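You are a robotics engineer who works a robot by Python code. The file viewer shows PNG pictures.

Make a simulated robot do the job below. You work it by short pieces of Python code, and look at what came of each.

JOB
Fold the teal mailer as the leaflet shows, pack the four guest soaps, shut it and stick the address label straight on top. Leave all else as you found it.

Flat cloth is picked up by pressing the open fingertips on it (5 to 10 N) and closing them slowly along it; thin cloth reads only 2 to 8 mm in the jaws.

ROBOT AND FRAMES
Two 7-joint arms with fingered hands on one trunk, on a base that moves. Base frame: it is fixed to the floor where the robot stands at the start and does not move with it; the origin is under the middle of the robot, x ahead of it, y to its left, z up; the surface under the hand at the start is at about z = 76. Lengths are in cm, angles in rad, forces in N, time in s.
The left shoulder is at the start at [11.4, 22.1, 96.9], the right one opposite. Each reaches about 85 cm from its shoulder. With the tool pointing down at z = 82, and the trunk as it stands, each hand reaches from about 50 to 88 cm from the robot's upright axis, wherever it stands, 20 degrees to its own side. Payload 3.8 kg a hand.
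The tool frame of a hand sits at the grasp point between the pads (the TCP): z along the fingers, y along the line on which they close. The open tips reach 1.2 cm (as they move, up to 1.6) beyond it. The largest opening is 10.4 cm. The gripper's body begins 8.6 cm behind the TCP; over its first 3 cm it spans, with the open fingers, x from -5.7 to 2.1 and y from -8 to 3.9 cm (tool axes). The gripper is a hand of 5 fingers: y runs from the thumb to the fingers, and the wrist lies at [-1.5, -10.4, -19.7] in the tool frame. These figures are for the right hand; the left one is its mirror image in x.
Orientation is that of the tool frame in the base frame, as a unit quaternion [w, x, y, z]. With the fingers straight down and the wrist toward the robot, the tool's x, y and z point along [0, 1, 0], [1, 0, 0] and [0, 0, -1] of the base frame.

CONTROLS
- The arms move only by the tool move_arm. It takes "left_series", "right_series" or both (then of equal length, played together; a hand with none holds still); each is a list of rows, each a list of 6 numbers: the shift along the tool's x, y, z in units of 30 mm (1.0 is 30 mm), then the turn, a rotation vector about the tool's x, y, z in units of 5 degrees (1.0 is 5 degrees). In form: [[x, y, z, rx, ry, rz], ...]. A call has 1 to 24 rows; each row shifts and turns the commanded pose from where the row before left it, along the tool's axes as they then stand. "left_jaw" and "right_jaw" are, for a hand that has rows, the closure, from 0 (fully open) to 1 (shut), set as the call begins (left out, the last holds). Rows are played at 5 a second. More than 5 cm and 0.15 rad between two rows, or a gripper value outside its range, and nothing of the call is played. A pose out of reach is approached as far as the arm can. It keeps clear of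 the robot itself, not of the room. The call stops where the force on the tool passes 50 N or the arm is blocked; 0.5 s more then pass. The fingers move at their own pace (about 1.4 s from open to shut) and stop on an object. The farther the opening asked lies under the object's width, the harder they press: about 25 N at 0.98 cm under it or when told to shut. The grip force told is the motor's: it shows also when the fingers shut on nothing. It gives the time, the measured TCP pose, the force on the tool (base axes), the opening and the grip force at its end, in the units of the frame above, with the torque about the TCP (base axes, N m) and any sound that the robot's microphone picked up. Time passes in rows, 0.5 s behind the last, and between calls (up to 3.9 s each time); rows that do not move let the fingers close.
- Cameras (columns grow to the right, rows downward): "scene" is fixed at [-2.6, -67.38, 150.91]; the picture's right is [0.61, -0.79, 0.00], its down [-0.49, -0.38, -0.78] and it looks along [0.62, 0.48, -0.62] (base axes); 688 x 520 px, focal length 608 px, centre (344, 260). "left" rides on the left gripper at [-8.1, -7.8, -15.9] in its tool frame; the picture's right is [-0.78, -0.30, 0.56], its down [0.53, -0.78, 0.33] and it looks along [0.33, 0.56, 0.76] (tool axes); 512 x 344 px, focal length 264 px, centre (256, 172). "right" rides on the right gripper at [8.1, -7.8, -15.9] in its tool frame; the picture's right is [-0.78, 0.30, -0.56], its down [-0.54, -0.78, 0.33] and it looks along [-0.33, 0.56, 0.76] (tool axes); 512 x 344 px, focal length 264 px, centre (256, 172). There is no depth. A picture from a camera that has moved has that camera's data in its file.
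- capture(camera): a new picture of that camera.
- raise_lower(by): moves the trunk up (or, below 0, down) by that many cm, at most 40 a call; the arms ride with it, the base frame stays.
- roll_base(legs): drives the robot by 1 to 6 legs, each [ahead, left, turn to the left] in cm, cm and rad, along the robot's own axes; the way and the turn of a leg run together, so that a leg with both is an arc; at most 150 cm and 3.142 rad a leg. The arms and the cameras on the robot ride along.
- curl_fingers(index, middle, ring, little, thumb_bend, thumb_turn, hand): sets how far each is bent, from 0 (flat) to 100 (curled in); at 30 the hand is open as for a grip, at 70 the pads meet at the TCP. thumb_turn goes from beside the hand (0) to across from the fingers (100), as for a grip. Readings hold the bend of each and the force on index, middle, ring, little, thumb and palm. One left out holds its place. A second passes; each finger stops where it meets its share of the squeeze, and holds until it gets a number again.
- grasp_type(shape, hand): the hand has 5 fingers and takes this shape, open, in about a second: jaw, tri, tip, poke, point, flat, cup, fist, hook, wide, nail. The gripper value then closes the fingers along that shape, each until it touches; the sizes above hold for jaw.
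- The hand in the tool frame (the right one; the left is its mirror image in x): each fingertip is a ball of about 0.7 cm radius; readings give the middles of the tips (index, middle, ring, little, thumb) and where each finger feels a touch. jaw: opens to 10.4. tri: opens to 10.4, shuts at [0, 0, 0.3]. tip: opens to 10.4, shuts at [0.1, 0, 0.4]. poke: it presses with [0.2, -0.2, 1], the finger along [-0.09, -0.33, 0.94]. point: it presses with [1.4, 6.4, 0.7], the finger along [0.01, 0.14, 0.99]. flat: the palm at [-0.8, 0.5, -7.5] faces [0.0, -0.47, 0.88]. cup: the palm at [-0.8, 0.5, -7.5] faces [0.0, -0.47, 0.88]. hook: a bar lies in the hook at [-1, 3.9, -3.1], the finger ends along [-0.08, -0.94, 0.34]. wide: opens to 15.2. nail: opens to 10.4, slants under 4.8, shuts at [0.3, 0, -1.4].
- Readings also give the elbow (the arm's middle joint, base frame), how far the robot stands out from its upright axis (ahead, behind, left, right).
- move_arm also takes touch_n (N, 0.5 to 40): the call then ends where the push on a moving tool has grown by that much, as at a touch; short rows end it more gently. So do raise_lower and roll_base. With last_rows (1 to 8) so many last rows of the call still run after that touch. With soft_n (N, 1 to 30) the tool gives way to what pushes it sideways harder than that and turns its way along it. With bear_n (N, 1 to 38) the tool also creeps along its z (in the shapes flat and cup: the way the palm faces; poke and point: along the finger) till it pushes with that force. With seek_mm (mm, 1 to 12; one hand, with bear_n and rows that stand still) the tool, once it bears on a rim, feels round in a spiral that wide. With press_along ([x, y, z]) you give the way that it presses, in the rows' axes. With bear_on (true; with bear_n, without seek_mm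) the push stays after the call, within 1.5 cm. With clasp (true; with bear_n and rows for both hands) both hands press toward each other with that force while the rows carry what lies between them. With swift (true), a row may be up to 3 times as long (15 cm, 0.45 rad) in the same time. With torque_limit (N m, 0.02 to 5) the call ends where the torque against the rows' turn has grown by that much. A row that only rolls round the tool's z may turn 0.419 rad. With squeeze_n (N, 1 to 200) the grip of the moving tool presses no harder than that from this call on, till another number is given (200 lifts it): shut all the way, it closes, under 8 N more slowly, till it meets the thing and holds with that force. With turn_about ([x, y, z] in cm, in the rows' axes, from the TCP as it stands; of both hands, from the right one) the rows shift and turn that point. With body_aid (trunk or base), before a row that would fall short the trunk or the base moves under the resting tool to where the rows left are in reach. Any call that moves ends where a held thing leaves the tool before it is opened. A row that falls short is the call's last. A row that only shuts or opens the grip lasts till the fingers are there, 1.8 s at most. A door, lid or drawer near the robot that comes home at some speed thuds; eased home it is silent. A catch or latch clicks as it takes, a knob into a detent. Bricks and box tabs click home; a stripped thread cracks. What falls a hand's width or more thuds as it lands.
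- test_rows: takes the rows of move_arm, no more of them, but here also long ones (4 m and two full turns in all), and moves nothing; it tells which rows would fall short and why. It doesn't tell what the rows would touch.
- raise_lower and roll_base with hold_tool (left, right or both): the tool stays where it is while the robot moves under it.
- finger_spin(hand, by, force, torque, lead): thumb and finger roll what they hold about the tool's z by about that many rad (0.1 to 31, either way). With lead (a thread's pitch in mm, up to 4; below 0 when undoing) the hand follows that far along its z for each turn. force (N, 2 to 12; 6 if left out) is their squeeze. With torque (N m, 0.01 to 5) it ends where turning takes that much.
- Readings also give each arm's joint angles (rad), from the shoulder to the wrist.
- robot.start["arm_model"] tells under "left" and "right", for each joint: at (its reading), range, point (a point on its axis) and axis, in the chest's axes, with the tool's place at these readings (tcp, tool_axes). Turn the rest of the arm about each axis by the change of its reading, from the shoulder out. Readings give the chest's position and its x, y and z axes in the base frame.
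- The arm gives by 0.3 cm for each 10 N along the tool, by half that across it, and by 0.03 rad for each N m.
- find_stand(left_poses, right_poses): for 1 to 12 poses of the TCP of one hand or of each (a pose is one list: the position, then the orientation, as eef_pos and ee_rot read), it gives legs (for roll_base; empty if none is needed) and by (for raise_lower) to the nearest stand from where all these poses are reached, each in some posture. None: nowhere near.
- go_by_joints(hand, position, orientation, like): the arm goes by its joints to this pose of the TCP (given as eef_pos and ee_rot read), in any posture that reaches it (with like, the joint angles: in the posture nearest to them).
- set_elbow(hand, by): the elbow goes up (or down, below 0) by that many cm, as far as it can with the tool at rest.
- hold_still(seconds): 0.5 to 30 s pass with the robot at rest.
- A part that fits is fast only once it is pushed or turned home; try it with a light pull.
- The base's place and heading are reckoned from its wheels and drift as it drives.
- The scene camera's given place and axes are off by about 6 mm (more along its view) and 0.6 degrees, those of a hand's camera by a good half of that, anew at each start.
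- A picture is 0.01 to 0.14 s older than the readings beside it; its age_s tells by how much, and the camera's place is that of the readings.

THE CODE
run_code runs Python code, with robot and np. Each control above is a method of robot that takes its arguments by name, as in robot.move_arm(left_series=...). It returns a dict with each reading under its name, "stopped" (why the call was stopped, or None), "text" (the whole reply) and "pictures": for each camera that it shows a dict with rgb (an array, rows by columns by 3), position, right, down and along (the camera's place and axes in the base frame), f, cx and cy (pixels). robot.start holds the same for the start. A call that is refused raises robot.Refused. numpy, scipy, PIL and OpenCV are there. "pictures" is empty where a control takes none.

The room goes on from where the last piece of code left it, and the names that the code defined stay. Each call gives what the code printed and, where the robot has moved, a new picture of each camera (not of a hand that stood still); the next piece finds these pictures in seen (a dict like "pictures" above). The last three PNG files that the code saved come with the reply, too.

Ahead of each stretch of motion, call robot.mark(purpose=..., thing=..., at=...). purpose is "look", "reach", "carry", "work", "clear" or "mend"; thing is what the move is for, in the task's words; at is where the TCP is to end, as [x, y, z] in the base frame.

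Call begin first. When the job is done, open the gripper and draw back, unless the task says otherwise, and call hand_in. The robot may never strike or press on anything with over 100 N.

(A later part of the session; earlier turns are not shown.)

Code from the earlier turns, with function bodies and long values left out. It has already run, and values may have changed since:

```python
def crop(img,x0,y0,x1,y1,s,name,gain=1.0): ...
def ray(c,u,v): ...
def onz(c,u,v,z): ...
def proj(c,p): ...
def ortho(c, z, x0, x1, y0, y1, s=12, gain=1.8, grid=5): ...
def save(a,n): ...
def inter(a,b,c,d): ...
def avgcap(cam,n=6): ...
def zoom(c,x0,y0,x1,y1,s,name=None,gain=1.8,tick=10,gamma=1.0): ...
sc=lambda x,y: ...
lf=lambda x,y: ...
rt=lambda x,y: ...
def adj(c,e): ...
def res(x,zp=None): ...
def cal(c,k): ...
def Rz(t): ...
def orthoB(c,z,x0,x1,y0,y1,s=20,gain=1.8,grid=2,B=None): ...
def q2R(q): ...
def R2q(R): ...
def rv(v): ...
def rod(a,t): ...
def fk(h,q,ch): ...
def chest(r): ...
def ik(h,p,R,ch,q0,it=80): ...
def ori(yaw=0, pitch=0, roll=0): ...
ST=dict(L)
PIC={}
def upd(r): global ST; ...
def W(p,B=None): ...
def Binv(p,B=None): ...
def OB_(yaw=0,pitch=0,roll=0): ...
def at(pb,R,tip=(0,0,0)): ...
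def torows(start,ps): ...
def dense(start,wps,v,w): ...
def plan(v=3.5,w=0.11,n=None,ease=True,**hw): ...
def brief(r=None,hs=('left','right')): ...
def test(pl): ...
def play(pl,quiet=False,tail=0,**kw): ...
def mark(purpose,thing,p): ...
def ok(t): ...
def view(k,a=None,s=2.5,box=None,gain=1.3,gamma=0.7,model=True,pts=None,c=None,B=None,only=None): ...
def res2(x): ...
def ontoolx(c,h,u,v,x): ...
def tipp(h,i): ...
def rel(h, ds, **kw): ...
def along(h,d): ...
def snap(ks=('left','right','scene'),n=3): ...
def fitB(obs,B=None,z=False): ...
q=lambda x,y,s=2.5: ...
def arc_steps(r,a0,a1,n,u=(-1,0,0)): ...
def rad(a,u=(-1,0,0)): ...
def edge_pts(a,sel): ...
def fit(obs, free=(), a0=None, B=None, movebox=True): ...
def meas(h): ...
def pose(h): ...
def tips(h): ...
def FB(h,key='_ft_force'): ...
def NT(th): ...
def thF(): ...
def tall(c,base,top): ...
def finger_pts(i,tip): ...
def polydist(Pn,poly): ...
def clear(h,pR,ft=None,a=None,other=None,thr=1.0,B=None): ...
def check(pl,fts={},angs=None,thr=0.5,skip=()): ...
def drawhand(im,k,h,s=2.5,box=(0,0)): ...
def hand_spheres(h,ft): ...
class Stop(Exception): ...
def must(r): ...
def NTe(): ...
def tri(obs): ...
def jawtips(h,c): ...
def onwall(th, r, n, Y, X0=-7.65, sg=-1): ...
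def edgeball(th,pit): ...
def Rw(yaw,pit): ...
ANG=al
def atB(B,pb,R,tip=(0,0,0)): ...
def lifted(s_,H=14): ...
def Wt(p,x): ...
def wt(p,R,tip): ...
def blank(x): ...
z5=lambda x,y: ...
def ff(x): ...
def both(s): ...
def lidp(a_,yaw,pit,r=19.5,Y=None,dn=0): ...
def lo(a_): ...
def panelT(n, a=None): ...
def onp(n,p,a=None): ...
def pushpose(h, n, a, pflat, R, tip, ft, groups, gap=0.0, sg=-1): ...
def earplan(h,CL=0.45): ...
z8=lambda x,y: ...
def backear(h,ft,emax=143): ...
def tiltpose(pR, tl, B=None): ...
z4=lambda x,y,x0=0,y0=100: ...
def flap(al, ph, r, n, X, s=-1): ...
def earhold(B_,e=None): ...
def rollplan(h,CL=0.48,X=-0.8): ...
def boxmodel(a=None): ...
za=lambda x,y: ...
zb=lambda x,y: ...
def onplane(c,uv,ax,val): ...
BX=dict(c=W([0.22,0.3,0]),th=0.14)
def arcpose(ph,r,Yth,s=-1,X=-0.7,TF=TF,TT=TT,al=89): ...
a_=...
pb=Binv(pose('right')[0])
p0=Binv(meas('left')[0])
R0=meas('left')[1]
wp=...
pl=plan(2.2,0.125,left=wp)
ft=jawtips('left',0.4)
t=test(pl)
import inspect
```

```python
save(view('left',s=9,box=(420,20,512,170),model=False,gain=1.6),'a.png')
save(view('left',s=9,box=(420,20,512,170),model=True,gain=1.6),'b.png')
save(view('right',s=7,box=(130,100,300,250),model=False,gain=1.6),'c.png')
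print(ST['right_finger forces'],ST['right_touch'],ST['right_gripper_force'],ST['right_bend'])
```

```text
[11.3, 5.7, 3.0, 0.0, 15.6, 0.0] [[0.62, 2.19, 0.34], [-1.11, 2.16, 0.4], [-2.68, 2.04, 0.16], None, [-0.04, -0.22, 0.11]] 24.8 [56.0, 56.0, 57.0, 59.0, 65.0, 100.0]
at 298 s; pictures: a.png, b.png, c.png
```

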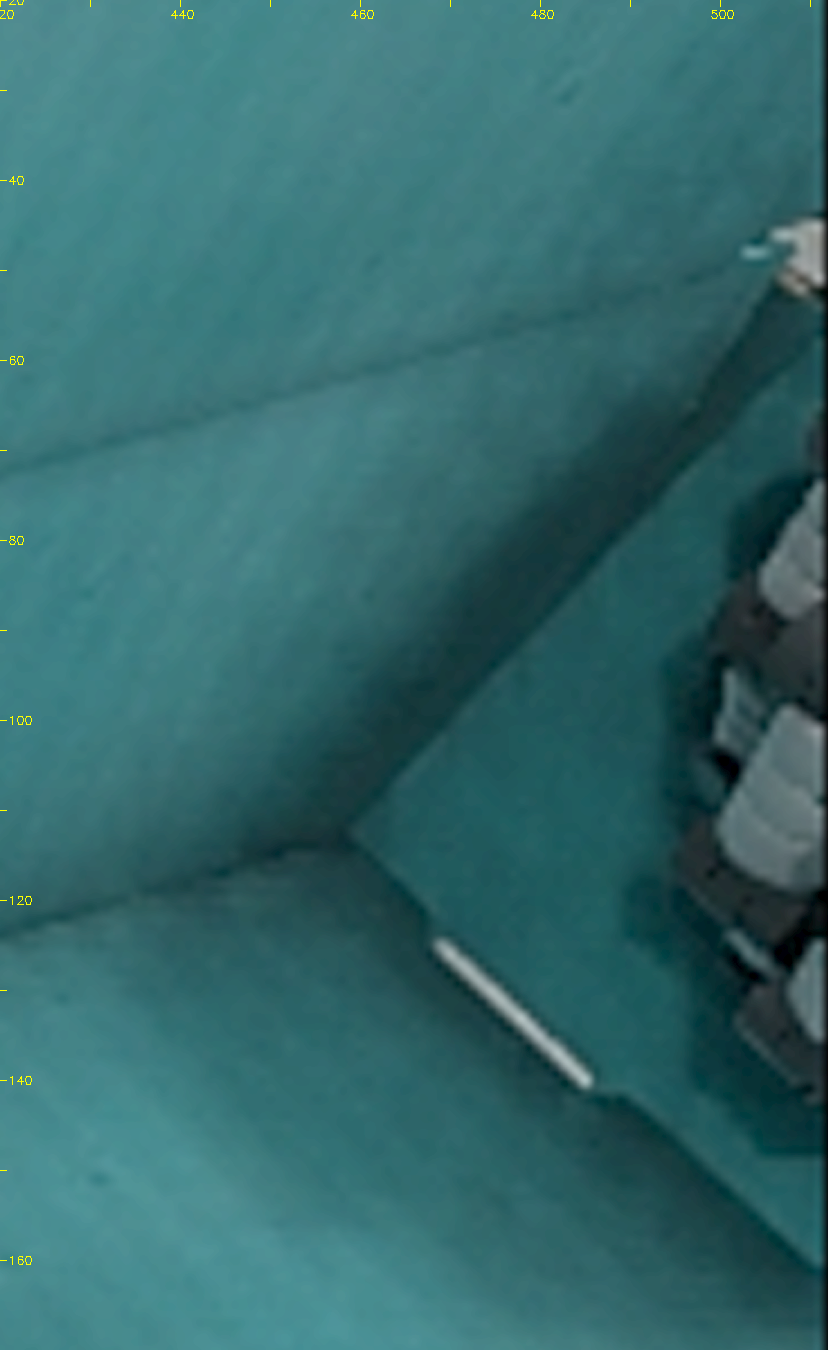

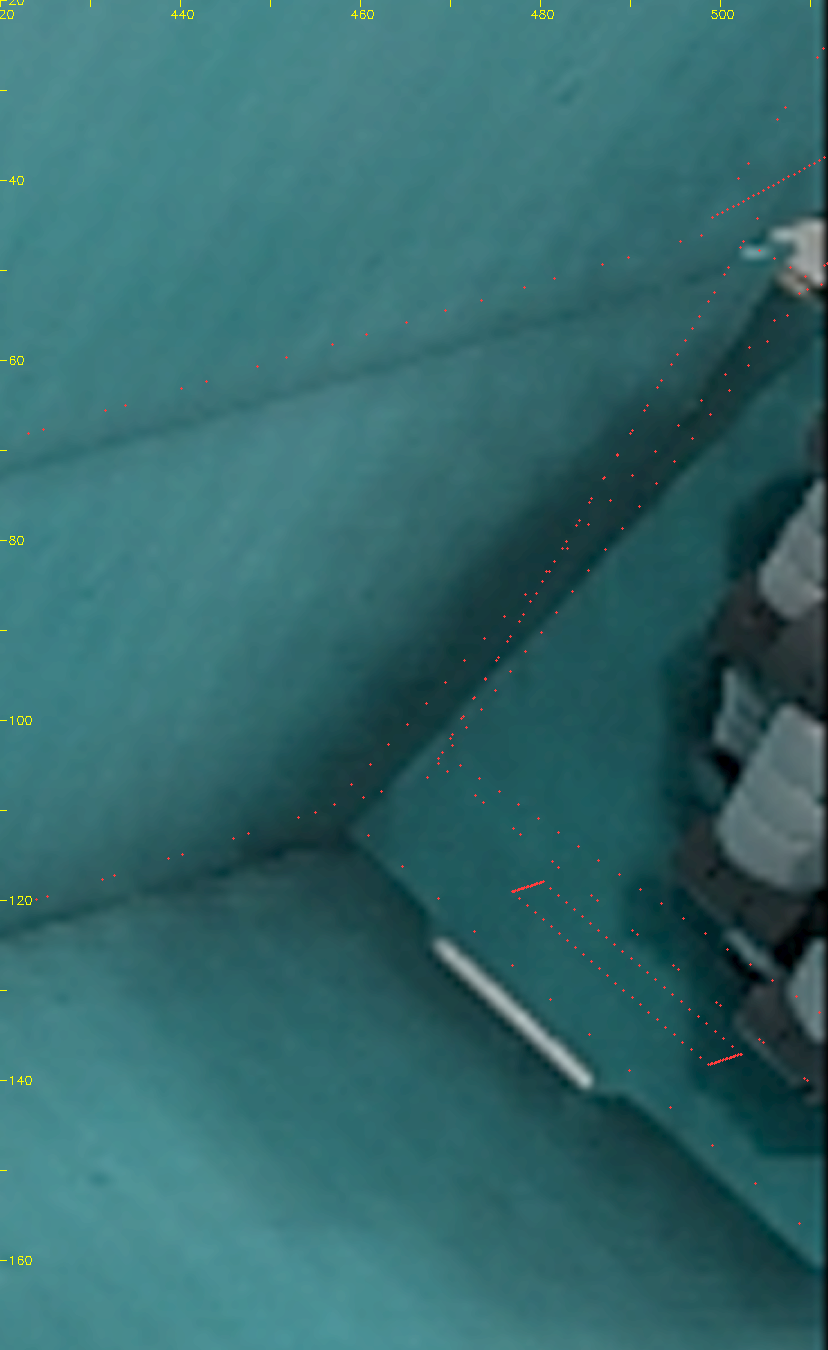

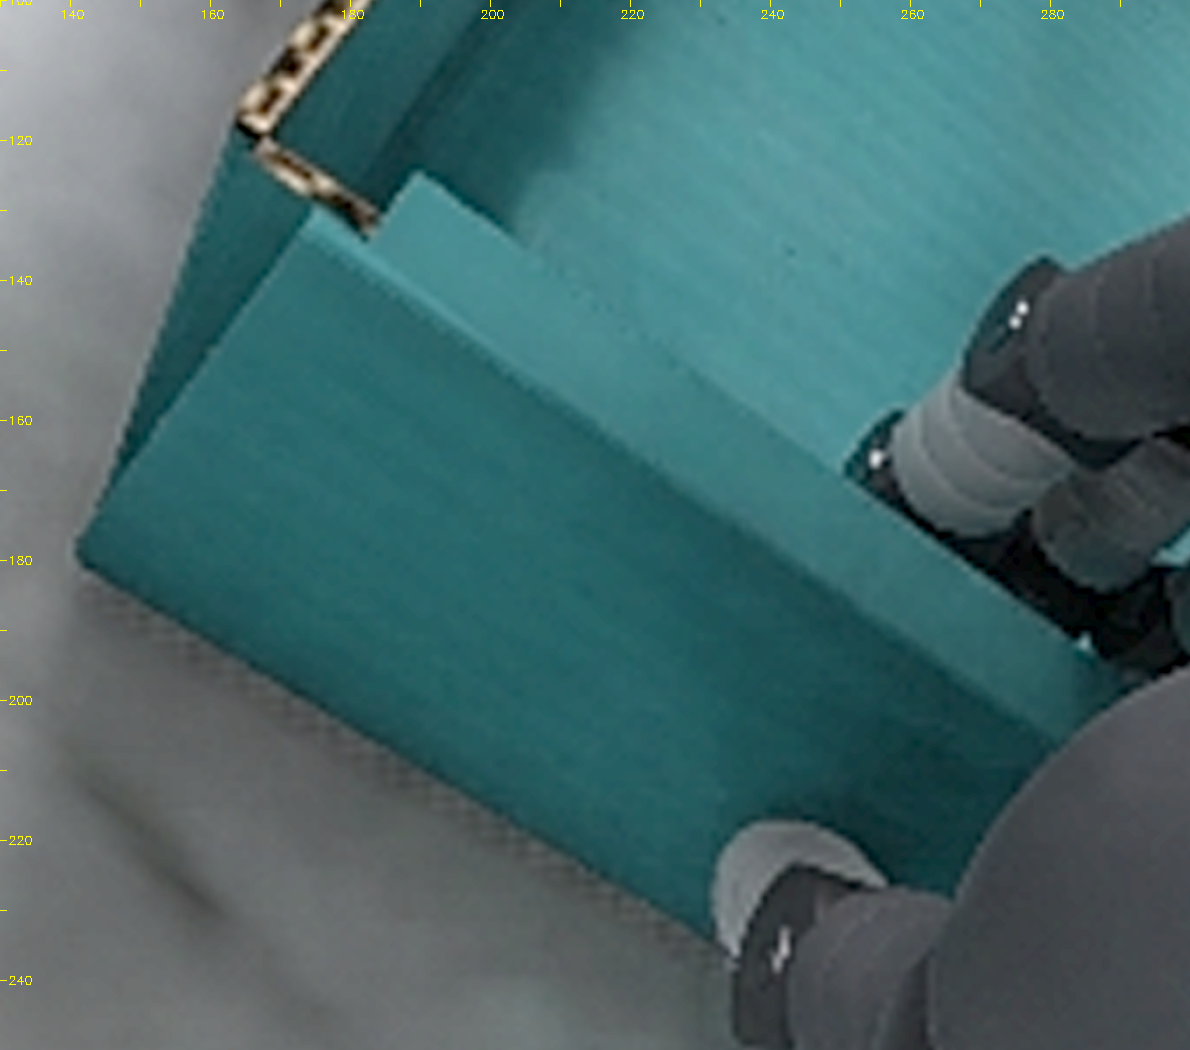

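```python
mark('reach','mailer front and back walls',W([0,11,5]))
r=upd(robot.curl_fingers(index=0,middle=0,ring=0,little=0,hand='left')); brief(r,('left',))
print(ST['left_fingertips'],ST['left_bend']); print(np.round(tips('left'),2))
```

```text
t 299.0 stopped: None
  left B [-0.46 16.67  6.48] F [-0.3, 0.5, -0.7] T [-0.02, 0.01, 0.02] gap 16.31 ff [0.0, 0.0, 0.0, 0.0, 0.0, 0.1] q [-0.09, 1.2, -0.47, 2.01, 0.62, -0.45, 1.16]
   ['left_mean force: [-0.13, -0.02, 0.2]', 'right_mean force: [-0.97, 3.43, 7.71]', 'right_touch: [[0.6, 2.24, 0.32], [-1.26, 2.07, 0.34], [-2.85, 1.95, 0.1], -, [-0.05, -0.19, 0.07]]', 'stops so far: 1, the hardest at 52 N']
[[-1.16, 9.44, -2.3], [1.11, 8.49, -0.74], [3.15, 8.82, -1.7], [5.37, 7.54, -3.72], [-0.05, -8.41, -1.5]] [2.0, 15.0, 9.0, 0.0, 0.0, 100.0]
[[ 8.97 16.82  9.06]
 [ 8.02 18.02  6.57]
 [ 8.35 20.27  6.4 ]
 [ 7.06 23.19  7.05]
 [-8.88 17.35  7.8 ]]
at 299 s; pictures: scene, left
```

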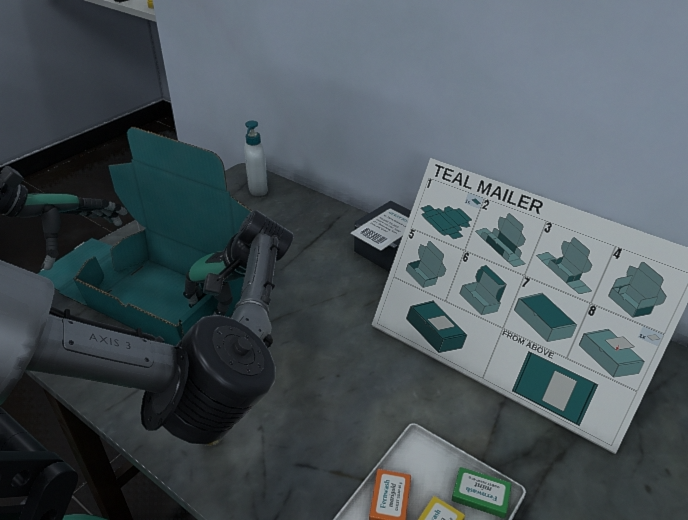

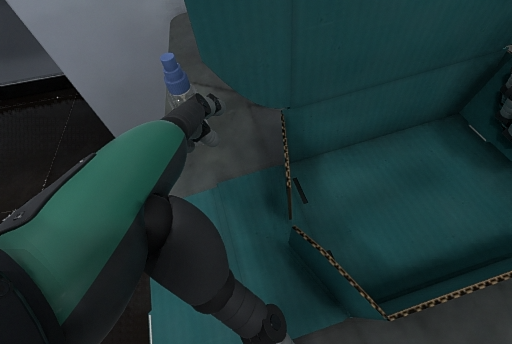

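```python
ftL=np.array(ST['left_fingertips'])
def cornerpose(roll,Zth,ftL=ftL):
    best=None
    for yaw in np.arange(-8,8.1,1):
      for pit in (-4,0,4,8):
        R=OB_(yaw,pit,roll)
        mid=(ftL[0]+ftL[4])/2
        Rb=Rz(-BX['th'])@R
        for Y in np.arange(14.5,10.5,-0.1):
            pR=at((0,Y,Zth),R,mid)
            Pn,rr,nm=hand_spheres('left',ftL); Pb=Binv(Pn@R.T+pR[0]); M=boxmodel(ANG)
            dF=np.minimum(polydist(Pb,M['F']),polydist(Pb,M['eFL']))-rr-0.18
            dB=np.minimum(polydist(Pb,M['B']),polydist(Pb,M['eBL']))-rr-0.18
            if min(dF.min(),dB.min())<0: break
        sc=abs(dF.min()-dB.min())+0.0*Y
        if best is None or sc+0.3*Y<best[0]: best=(sc+0.3*Y,yaw,pit,Y,nm[dF.argmin()],nm[dB.argmin()],np.round(Pb[dF.argmin()],2),np.round(Pb[dB.argmin()],2),pR)
    return best
for roll in (-30,-45,-60,-70):
    b=cornerpose(roll,5.3); pR=b[-1]
    print(roll,b[1:-1]); print('  tips',np.round(Binv(ftL@pR[1].T+pR[0]),1).tolist()); print('  ',clear('left',pR,ftL,thr=0.7))
    test(plan(left=[pR]))
```

```text
-30 (np.float64(2.0), 0, np.float64(12.200000000000008), 'th', 'f0', array([-7.71, 12.92,  5.89]), array([ 7.29, 12.78,  6.98]))
  tips [[8.9, 12.2, 5.9], [7.9, 13.4, 3.4], [8.2, 15.6, 3.2], [6.8, 18.5, 3.9], [-8.9, 12.2, 4.7]]
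   {'th-eFL': 0.0, 'f0-eBL': 0.0, 'tht-F': 0.1, 'tht-eFL': 0.1, 'f0t-eBL': 0.1, 'f0t-B': 0.2, 'th-F': 0.5, 'thb-eFL': 0.6}
test 3 rows: every row is in reach
left fingertips at the last pose, as now bent (base frame): [[51.0, 20.5, 82.3], [49.9, 21.5, 79.8], [49.9, 23.7, 79.6], [48.2, 26.4, 80.2], [33.4, 18.0, 81.0]]
-45 (np.float64(1.0), 4, np.float64(12.100000000000009), 'tht', 'f0t', array([-8.86, 12.06,  4.  ]), array([ 8.86, 12.14,  6.6 ]))
  tips [[8.9, 12.1, 6.6], [8.1, 12.6, 3.8], [8.4, 14.8, 3.1], [7.1, 17.7, 2.9], [-8.9, 12.1, 4.0]]
   {'f0t-B': 0.0, 'f0t-eBL': 0.0, 'tht-F': 0.1, 'tht-eFL': 0.1, 'th-eFL': 0.2, 'f0-eBL': 0.2, 'f1t-eBL': 0.3, 'f1t-B': 0.4, 'f0t-wL': 0.4, 'th-F': 0.6}
test 4 rows: every row is in reach
left fingertips at the last pose, as now bent (base frame): [[51.0, 20.4, 82.9], [50.2, 20.8, 80.2], [50.2, 22.9, 79.4], [48.6, 25.7, 79.2], [33.5, 17.9, 80.3]]
-60 (np.float64(1.0), 8, np.float64(12.400000000000007), 'tht', 'f1t', array([-8.74, 12.18,  3.38]), array([ 8.19, 12.4 ,  4.36]))
  tips [[8.7, 12.6, 7.2], [8.2, 12.4, 4.4], [8.7, 14.3, 3.1], [7.5, 17.1, 2.1], [-8.7, 12.2, 3.4]]
   {'tht-F': 0.1, 'f1t-B': 0.1, 'tht-eFL': 0.1, 'f1t-eBL': 0.1, 'f0t-wL': 0.2, 'f0t-B': 0.4, 'f0t-eBL': 0.4, 'th-eFL': 0.5}
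test 6 rows: every row is in reach
left fingertips at the last pose, as now bent (base frame): [[50.8, 20.8, 83.6], [50.3, 20.6, 80.7], [50.5, 22.5, 79.5], [49.0, 25.1, 78.4], [33.6, 18.1, 79.7]]
-70 (np.float64(2.0), 8, np.float64(12.600000000000007), 'tht', 'f1t', array([-8.73, 12.11,  3.41]), array([ 8.19, 12.38,  4.42]))
  tips [[8.7, 13.1, 7.2], [8.2, 12.4, 4.4], [8.7, 14.0, 2.9], [7.5, 16.6, 1.3], [-8.7, 12.1, 3.4]]
   {'tht-F': 0.1, 'f1t-B': 0.1, 'tht-eFL': 0.1, 'f1t-eBL': 0.1, 'f0t-wL': 0.5, 'th-eFL': 0.6, 'f3t-table': 0.6}
test 8 rows: every row is in reach
left fingertips at the last pose, as now bent (base frame): [[50.7, 21.3, 83.5], [50.3, 20.6, 80.8], [50.6, 22.2, 79.3], [49.1, 24.6, 77.7], [33.6, 18.0, 79.7]]
at 299 s; pictures: scene
```

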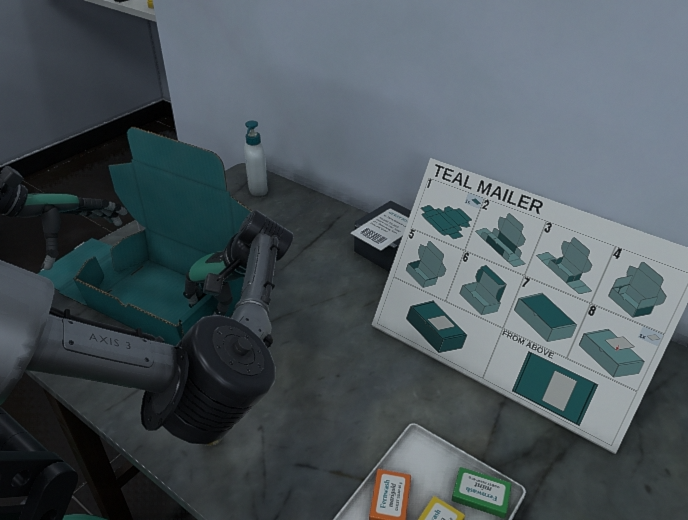

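```python
R=OB_(1,1,-50); mid=(ftL[0]+ftL[4])/2
p1=at((0,13.3,5.2),R,mid); p2=at((0,11.7,5.2),R,mid)
print(np.round(Binv(ftL@R.T+p2[0]),1).tolist())
pl=plan(left=[p1],v=2.5,w=0.1); check(pl,{'left':ftL})
mark('reach','mailer front and back walls',p2[0])
r=must(play(pl,quiet=True))
r=play(plan(left=[p2],v=0.25,ease=False),touch_n=3.5)
print(np.round(tips('left'),2),ST['left_touch'])
snap(('left','right'))
save(view('left'),'b.png'); save(view('right'),'c.png')
```

```text
[[8.9, 11.8, 6.0], [8.0, 12.1, 3.3], [8.3, 14.1, 2.3], [7.0, 17.1, 1.9], [-8.9, 11.6, 4.4]]
check left {}
t 302.5 stopped: None
  left B [-0.41 10.68  3.58] F [-1.2, 2.5, -0.3] T [-0.01, 0.03, -0.22] gap 16.69 ff [0.0, 0.1, 0.0, 0.0, 2.8, 0.0] q [0.09, 1.07, -0.77, 1.79, 0.88, -0.05, 1.04]
   ['left_touch: [-, -, -, -, [-0.15, -7.61, -1.38]]', 'right_touch: [[0.59, 1.96, 0.4], [-1.08, 2.06, 0.42], [-2.76, 1.94, -0.09], -, [0.02, -0.26, 0.2]]', "left joints allow a turn about the tool's z of: [5.585, -2.967]", 'stops so far: 1, the hardest at 52 N']
[[ 9.33 12.17  6.3 ]
 [10.13 13.1   4.08]
 [ 9.33 14.94  2.71]
 [ 7.02 17.19  2.  ]
 [-8.86 11.93  4.45]] [None, None, None, None, [-0.15, -7.61, -1.38]]
at 303 s; pictures: scene, left, b.png, c.png
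```

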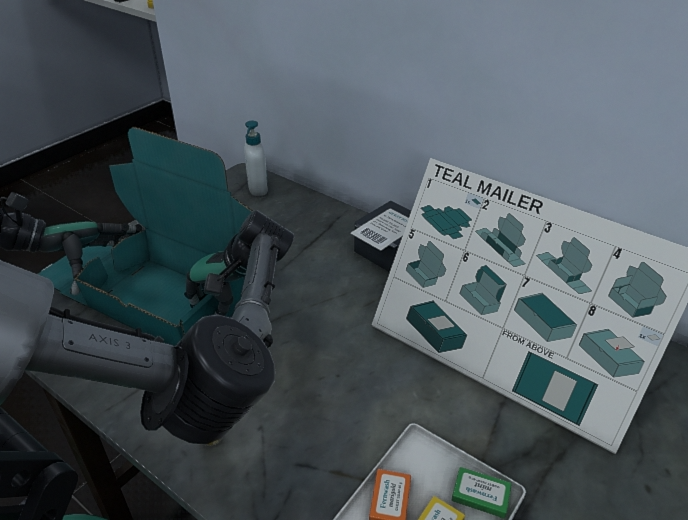

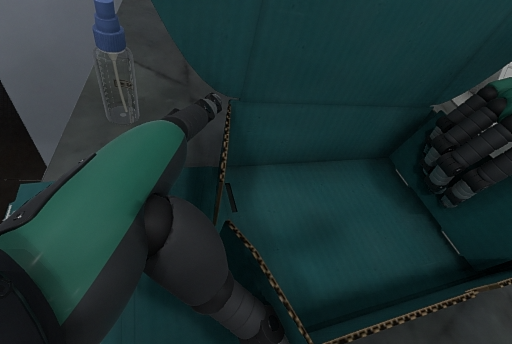

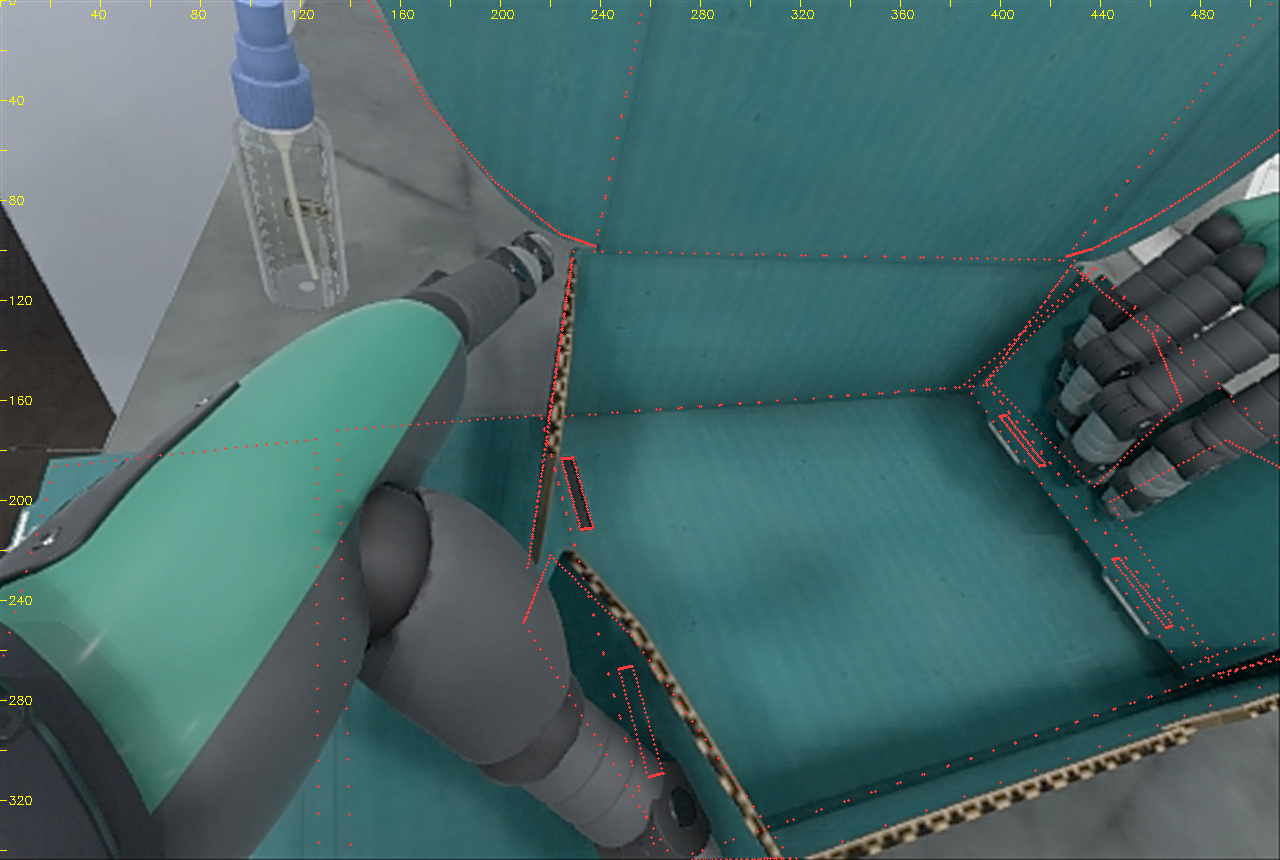

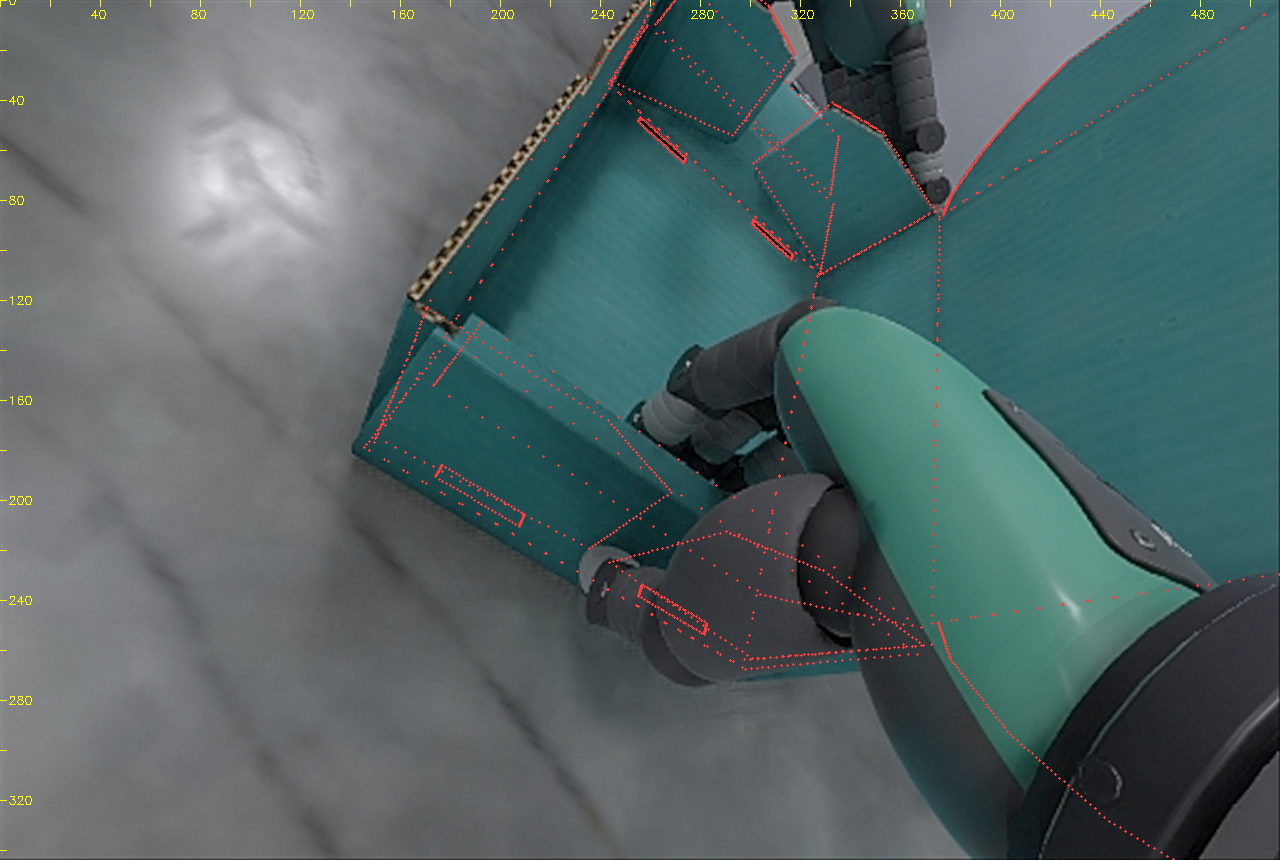

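```python
mark('work','mailer right side wall',pose('right')[0])
print(ST['left_bend'],ST['left_fingertips'],ST['right_bend'])
r=upd(robot.curl_fingers(index=51,middle=51,ring=52,little=54,hand='right')); brief(r,('right',)); print(np.round(tips('right'),2))
r=upd(robot.curl_fingers(index=8,hand='left')); brief(r,('left',)); print(np.round(tips('left'),2),ST['left_bend'])
snap(('left','right'))
save(view('left'),'b.png'); save(view('right'),'c.png')
```

```text
[0.0, 0.0, 0.0, 0.0, 0.0, 100.0] [[-1.16, 9.81, -2.63], [1.13, 10.6, -1.88], [3.37, 9.82, -2.42], [5.37, 7.54, -3.72], [0.14, -8.4, -1.65]] [57.0, 57.0, 59.0, 60.0, 65.0, 100.0]
t 303.8 stopped: None
  right B [ -0.6  -12.21   2.8 ] F [0.3, -1.0, 1.2] T [-0.03, -0.01, 0.07] gap 2.77 ff [0.0, 0.0, 2.2, 0.0, 2.4, 0.0] q [0.79, 0.5, -1.06, 1.31, 1.52, -1.13, -1.24]
   ['left_mean force: [-0.64, 1.41, 0.08]', 'left_touch: [-, -, -, -, [-0.44, -7.56, -1.36]]', 'right_mean force: [-0.16, 0.14, 3.34]', 'right_touch: [-, -, [-2.68, 2.09, 0.09], -, [-0.08, -0.23, 0.28]]', 'stops so far: 1, the hardest at 52 N']
[[ -1.2   -8.95   2.59]
 [  0.49  -8.96   2.59]
 [  2.28  -9.65   2.99]
 [  3.69  -9.16   4.06]
 [ -0.57 -13.15   2.6 ]]
t 305.2 stopped: None
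  left B [-0.08 10.66  3.55] F [-0.4, 1.7, 0.8] T [-0.06, 0.02, 0.16] gap 15.44 ff [2.4, 0.1, 0.1, 0.0, 0.4, 0.1] q [0.08, 1.06, -0.75, 1.78, 0.87, -0.05, 1.04]
   ['left_mean force: [0.33, 1.7, 0.48]', 'left_touch: [[-1.32, 8.27, -1.09], -, -, -, [-0.37, -7.86, -1.23]]', 'right_mean force: [0.31, -0.94, 0.68]', 'right_touch: [[0.59, 2.76, 0.59], [-1.1, 2.73, 0.58], -, -, [0.01, -0.37, 0.32]]', 'stops so far: 1, the hardest at 52 N']
[[ 8.35 11.19  5.3 ]
 [10.46 13.09  4.04]
 [ 9.65 14.93  2.66]
 [ 7.32 17.15  1.94]
 [-8.52 11.58  4.32]] [10.0, 0.0, 0.0, 0.0, 0.0, 100.0]
at 305 s; pictures: scene, right, left, b.png, c.png
```

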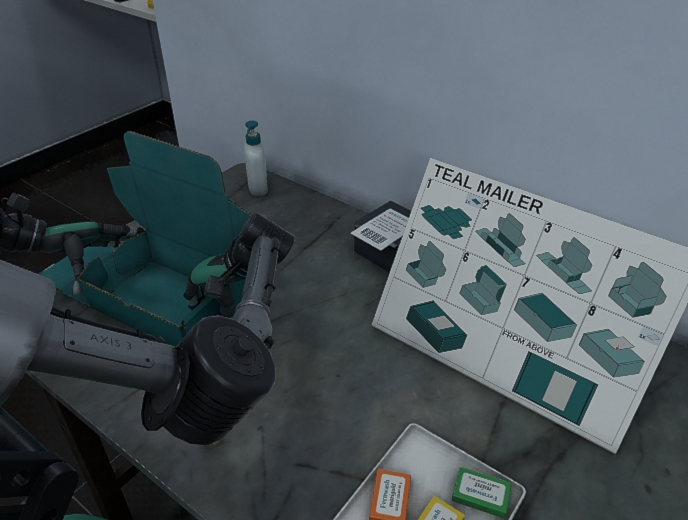

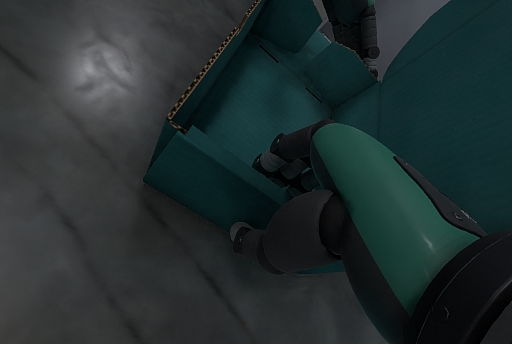

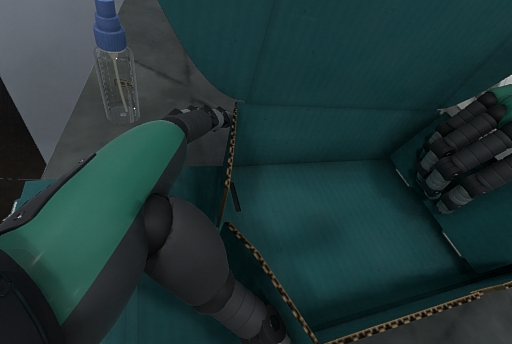

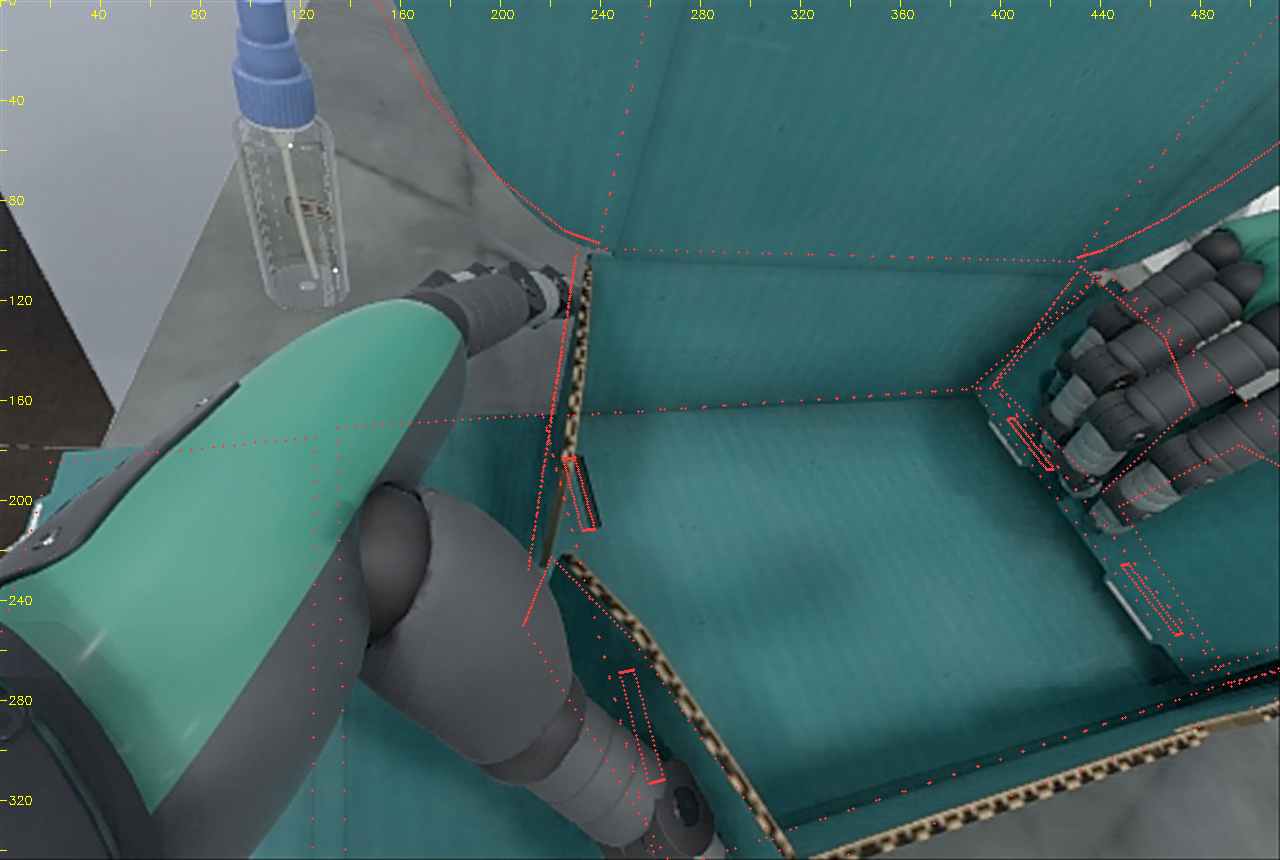

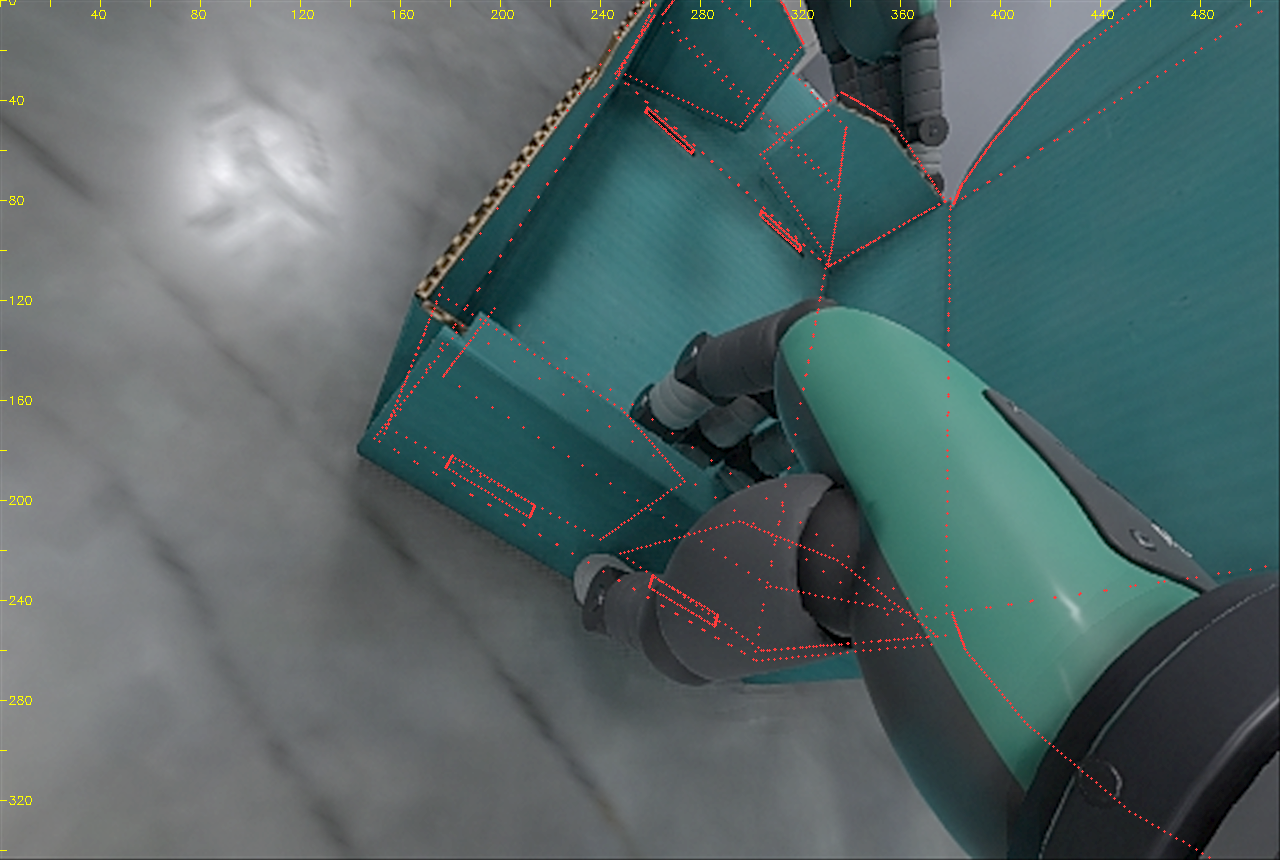

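```python
save(view('left',s=5,box=(200,80,512,344),model=False,gain=1.5),'a.png')
save(view('right',s=5,box=(130,0,400,200),model=False,gain=1.5),'b.png')
save(view('scene',s=6,box=(40,110,260,350),model=True,gain=1.4),'c.png')
```

```text
at 305 s; pictures: a.png, b.png, c.png
```

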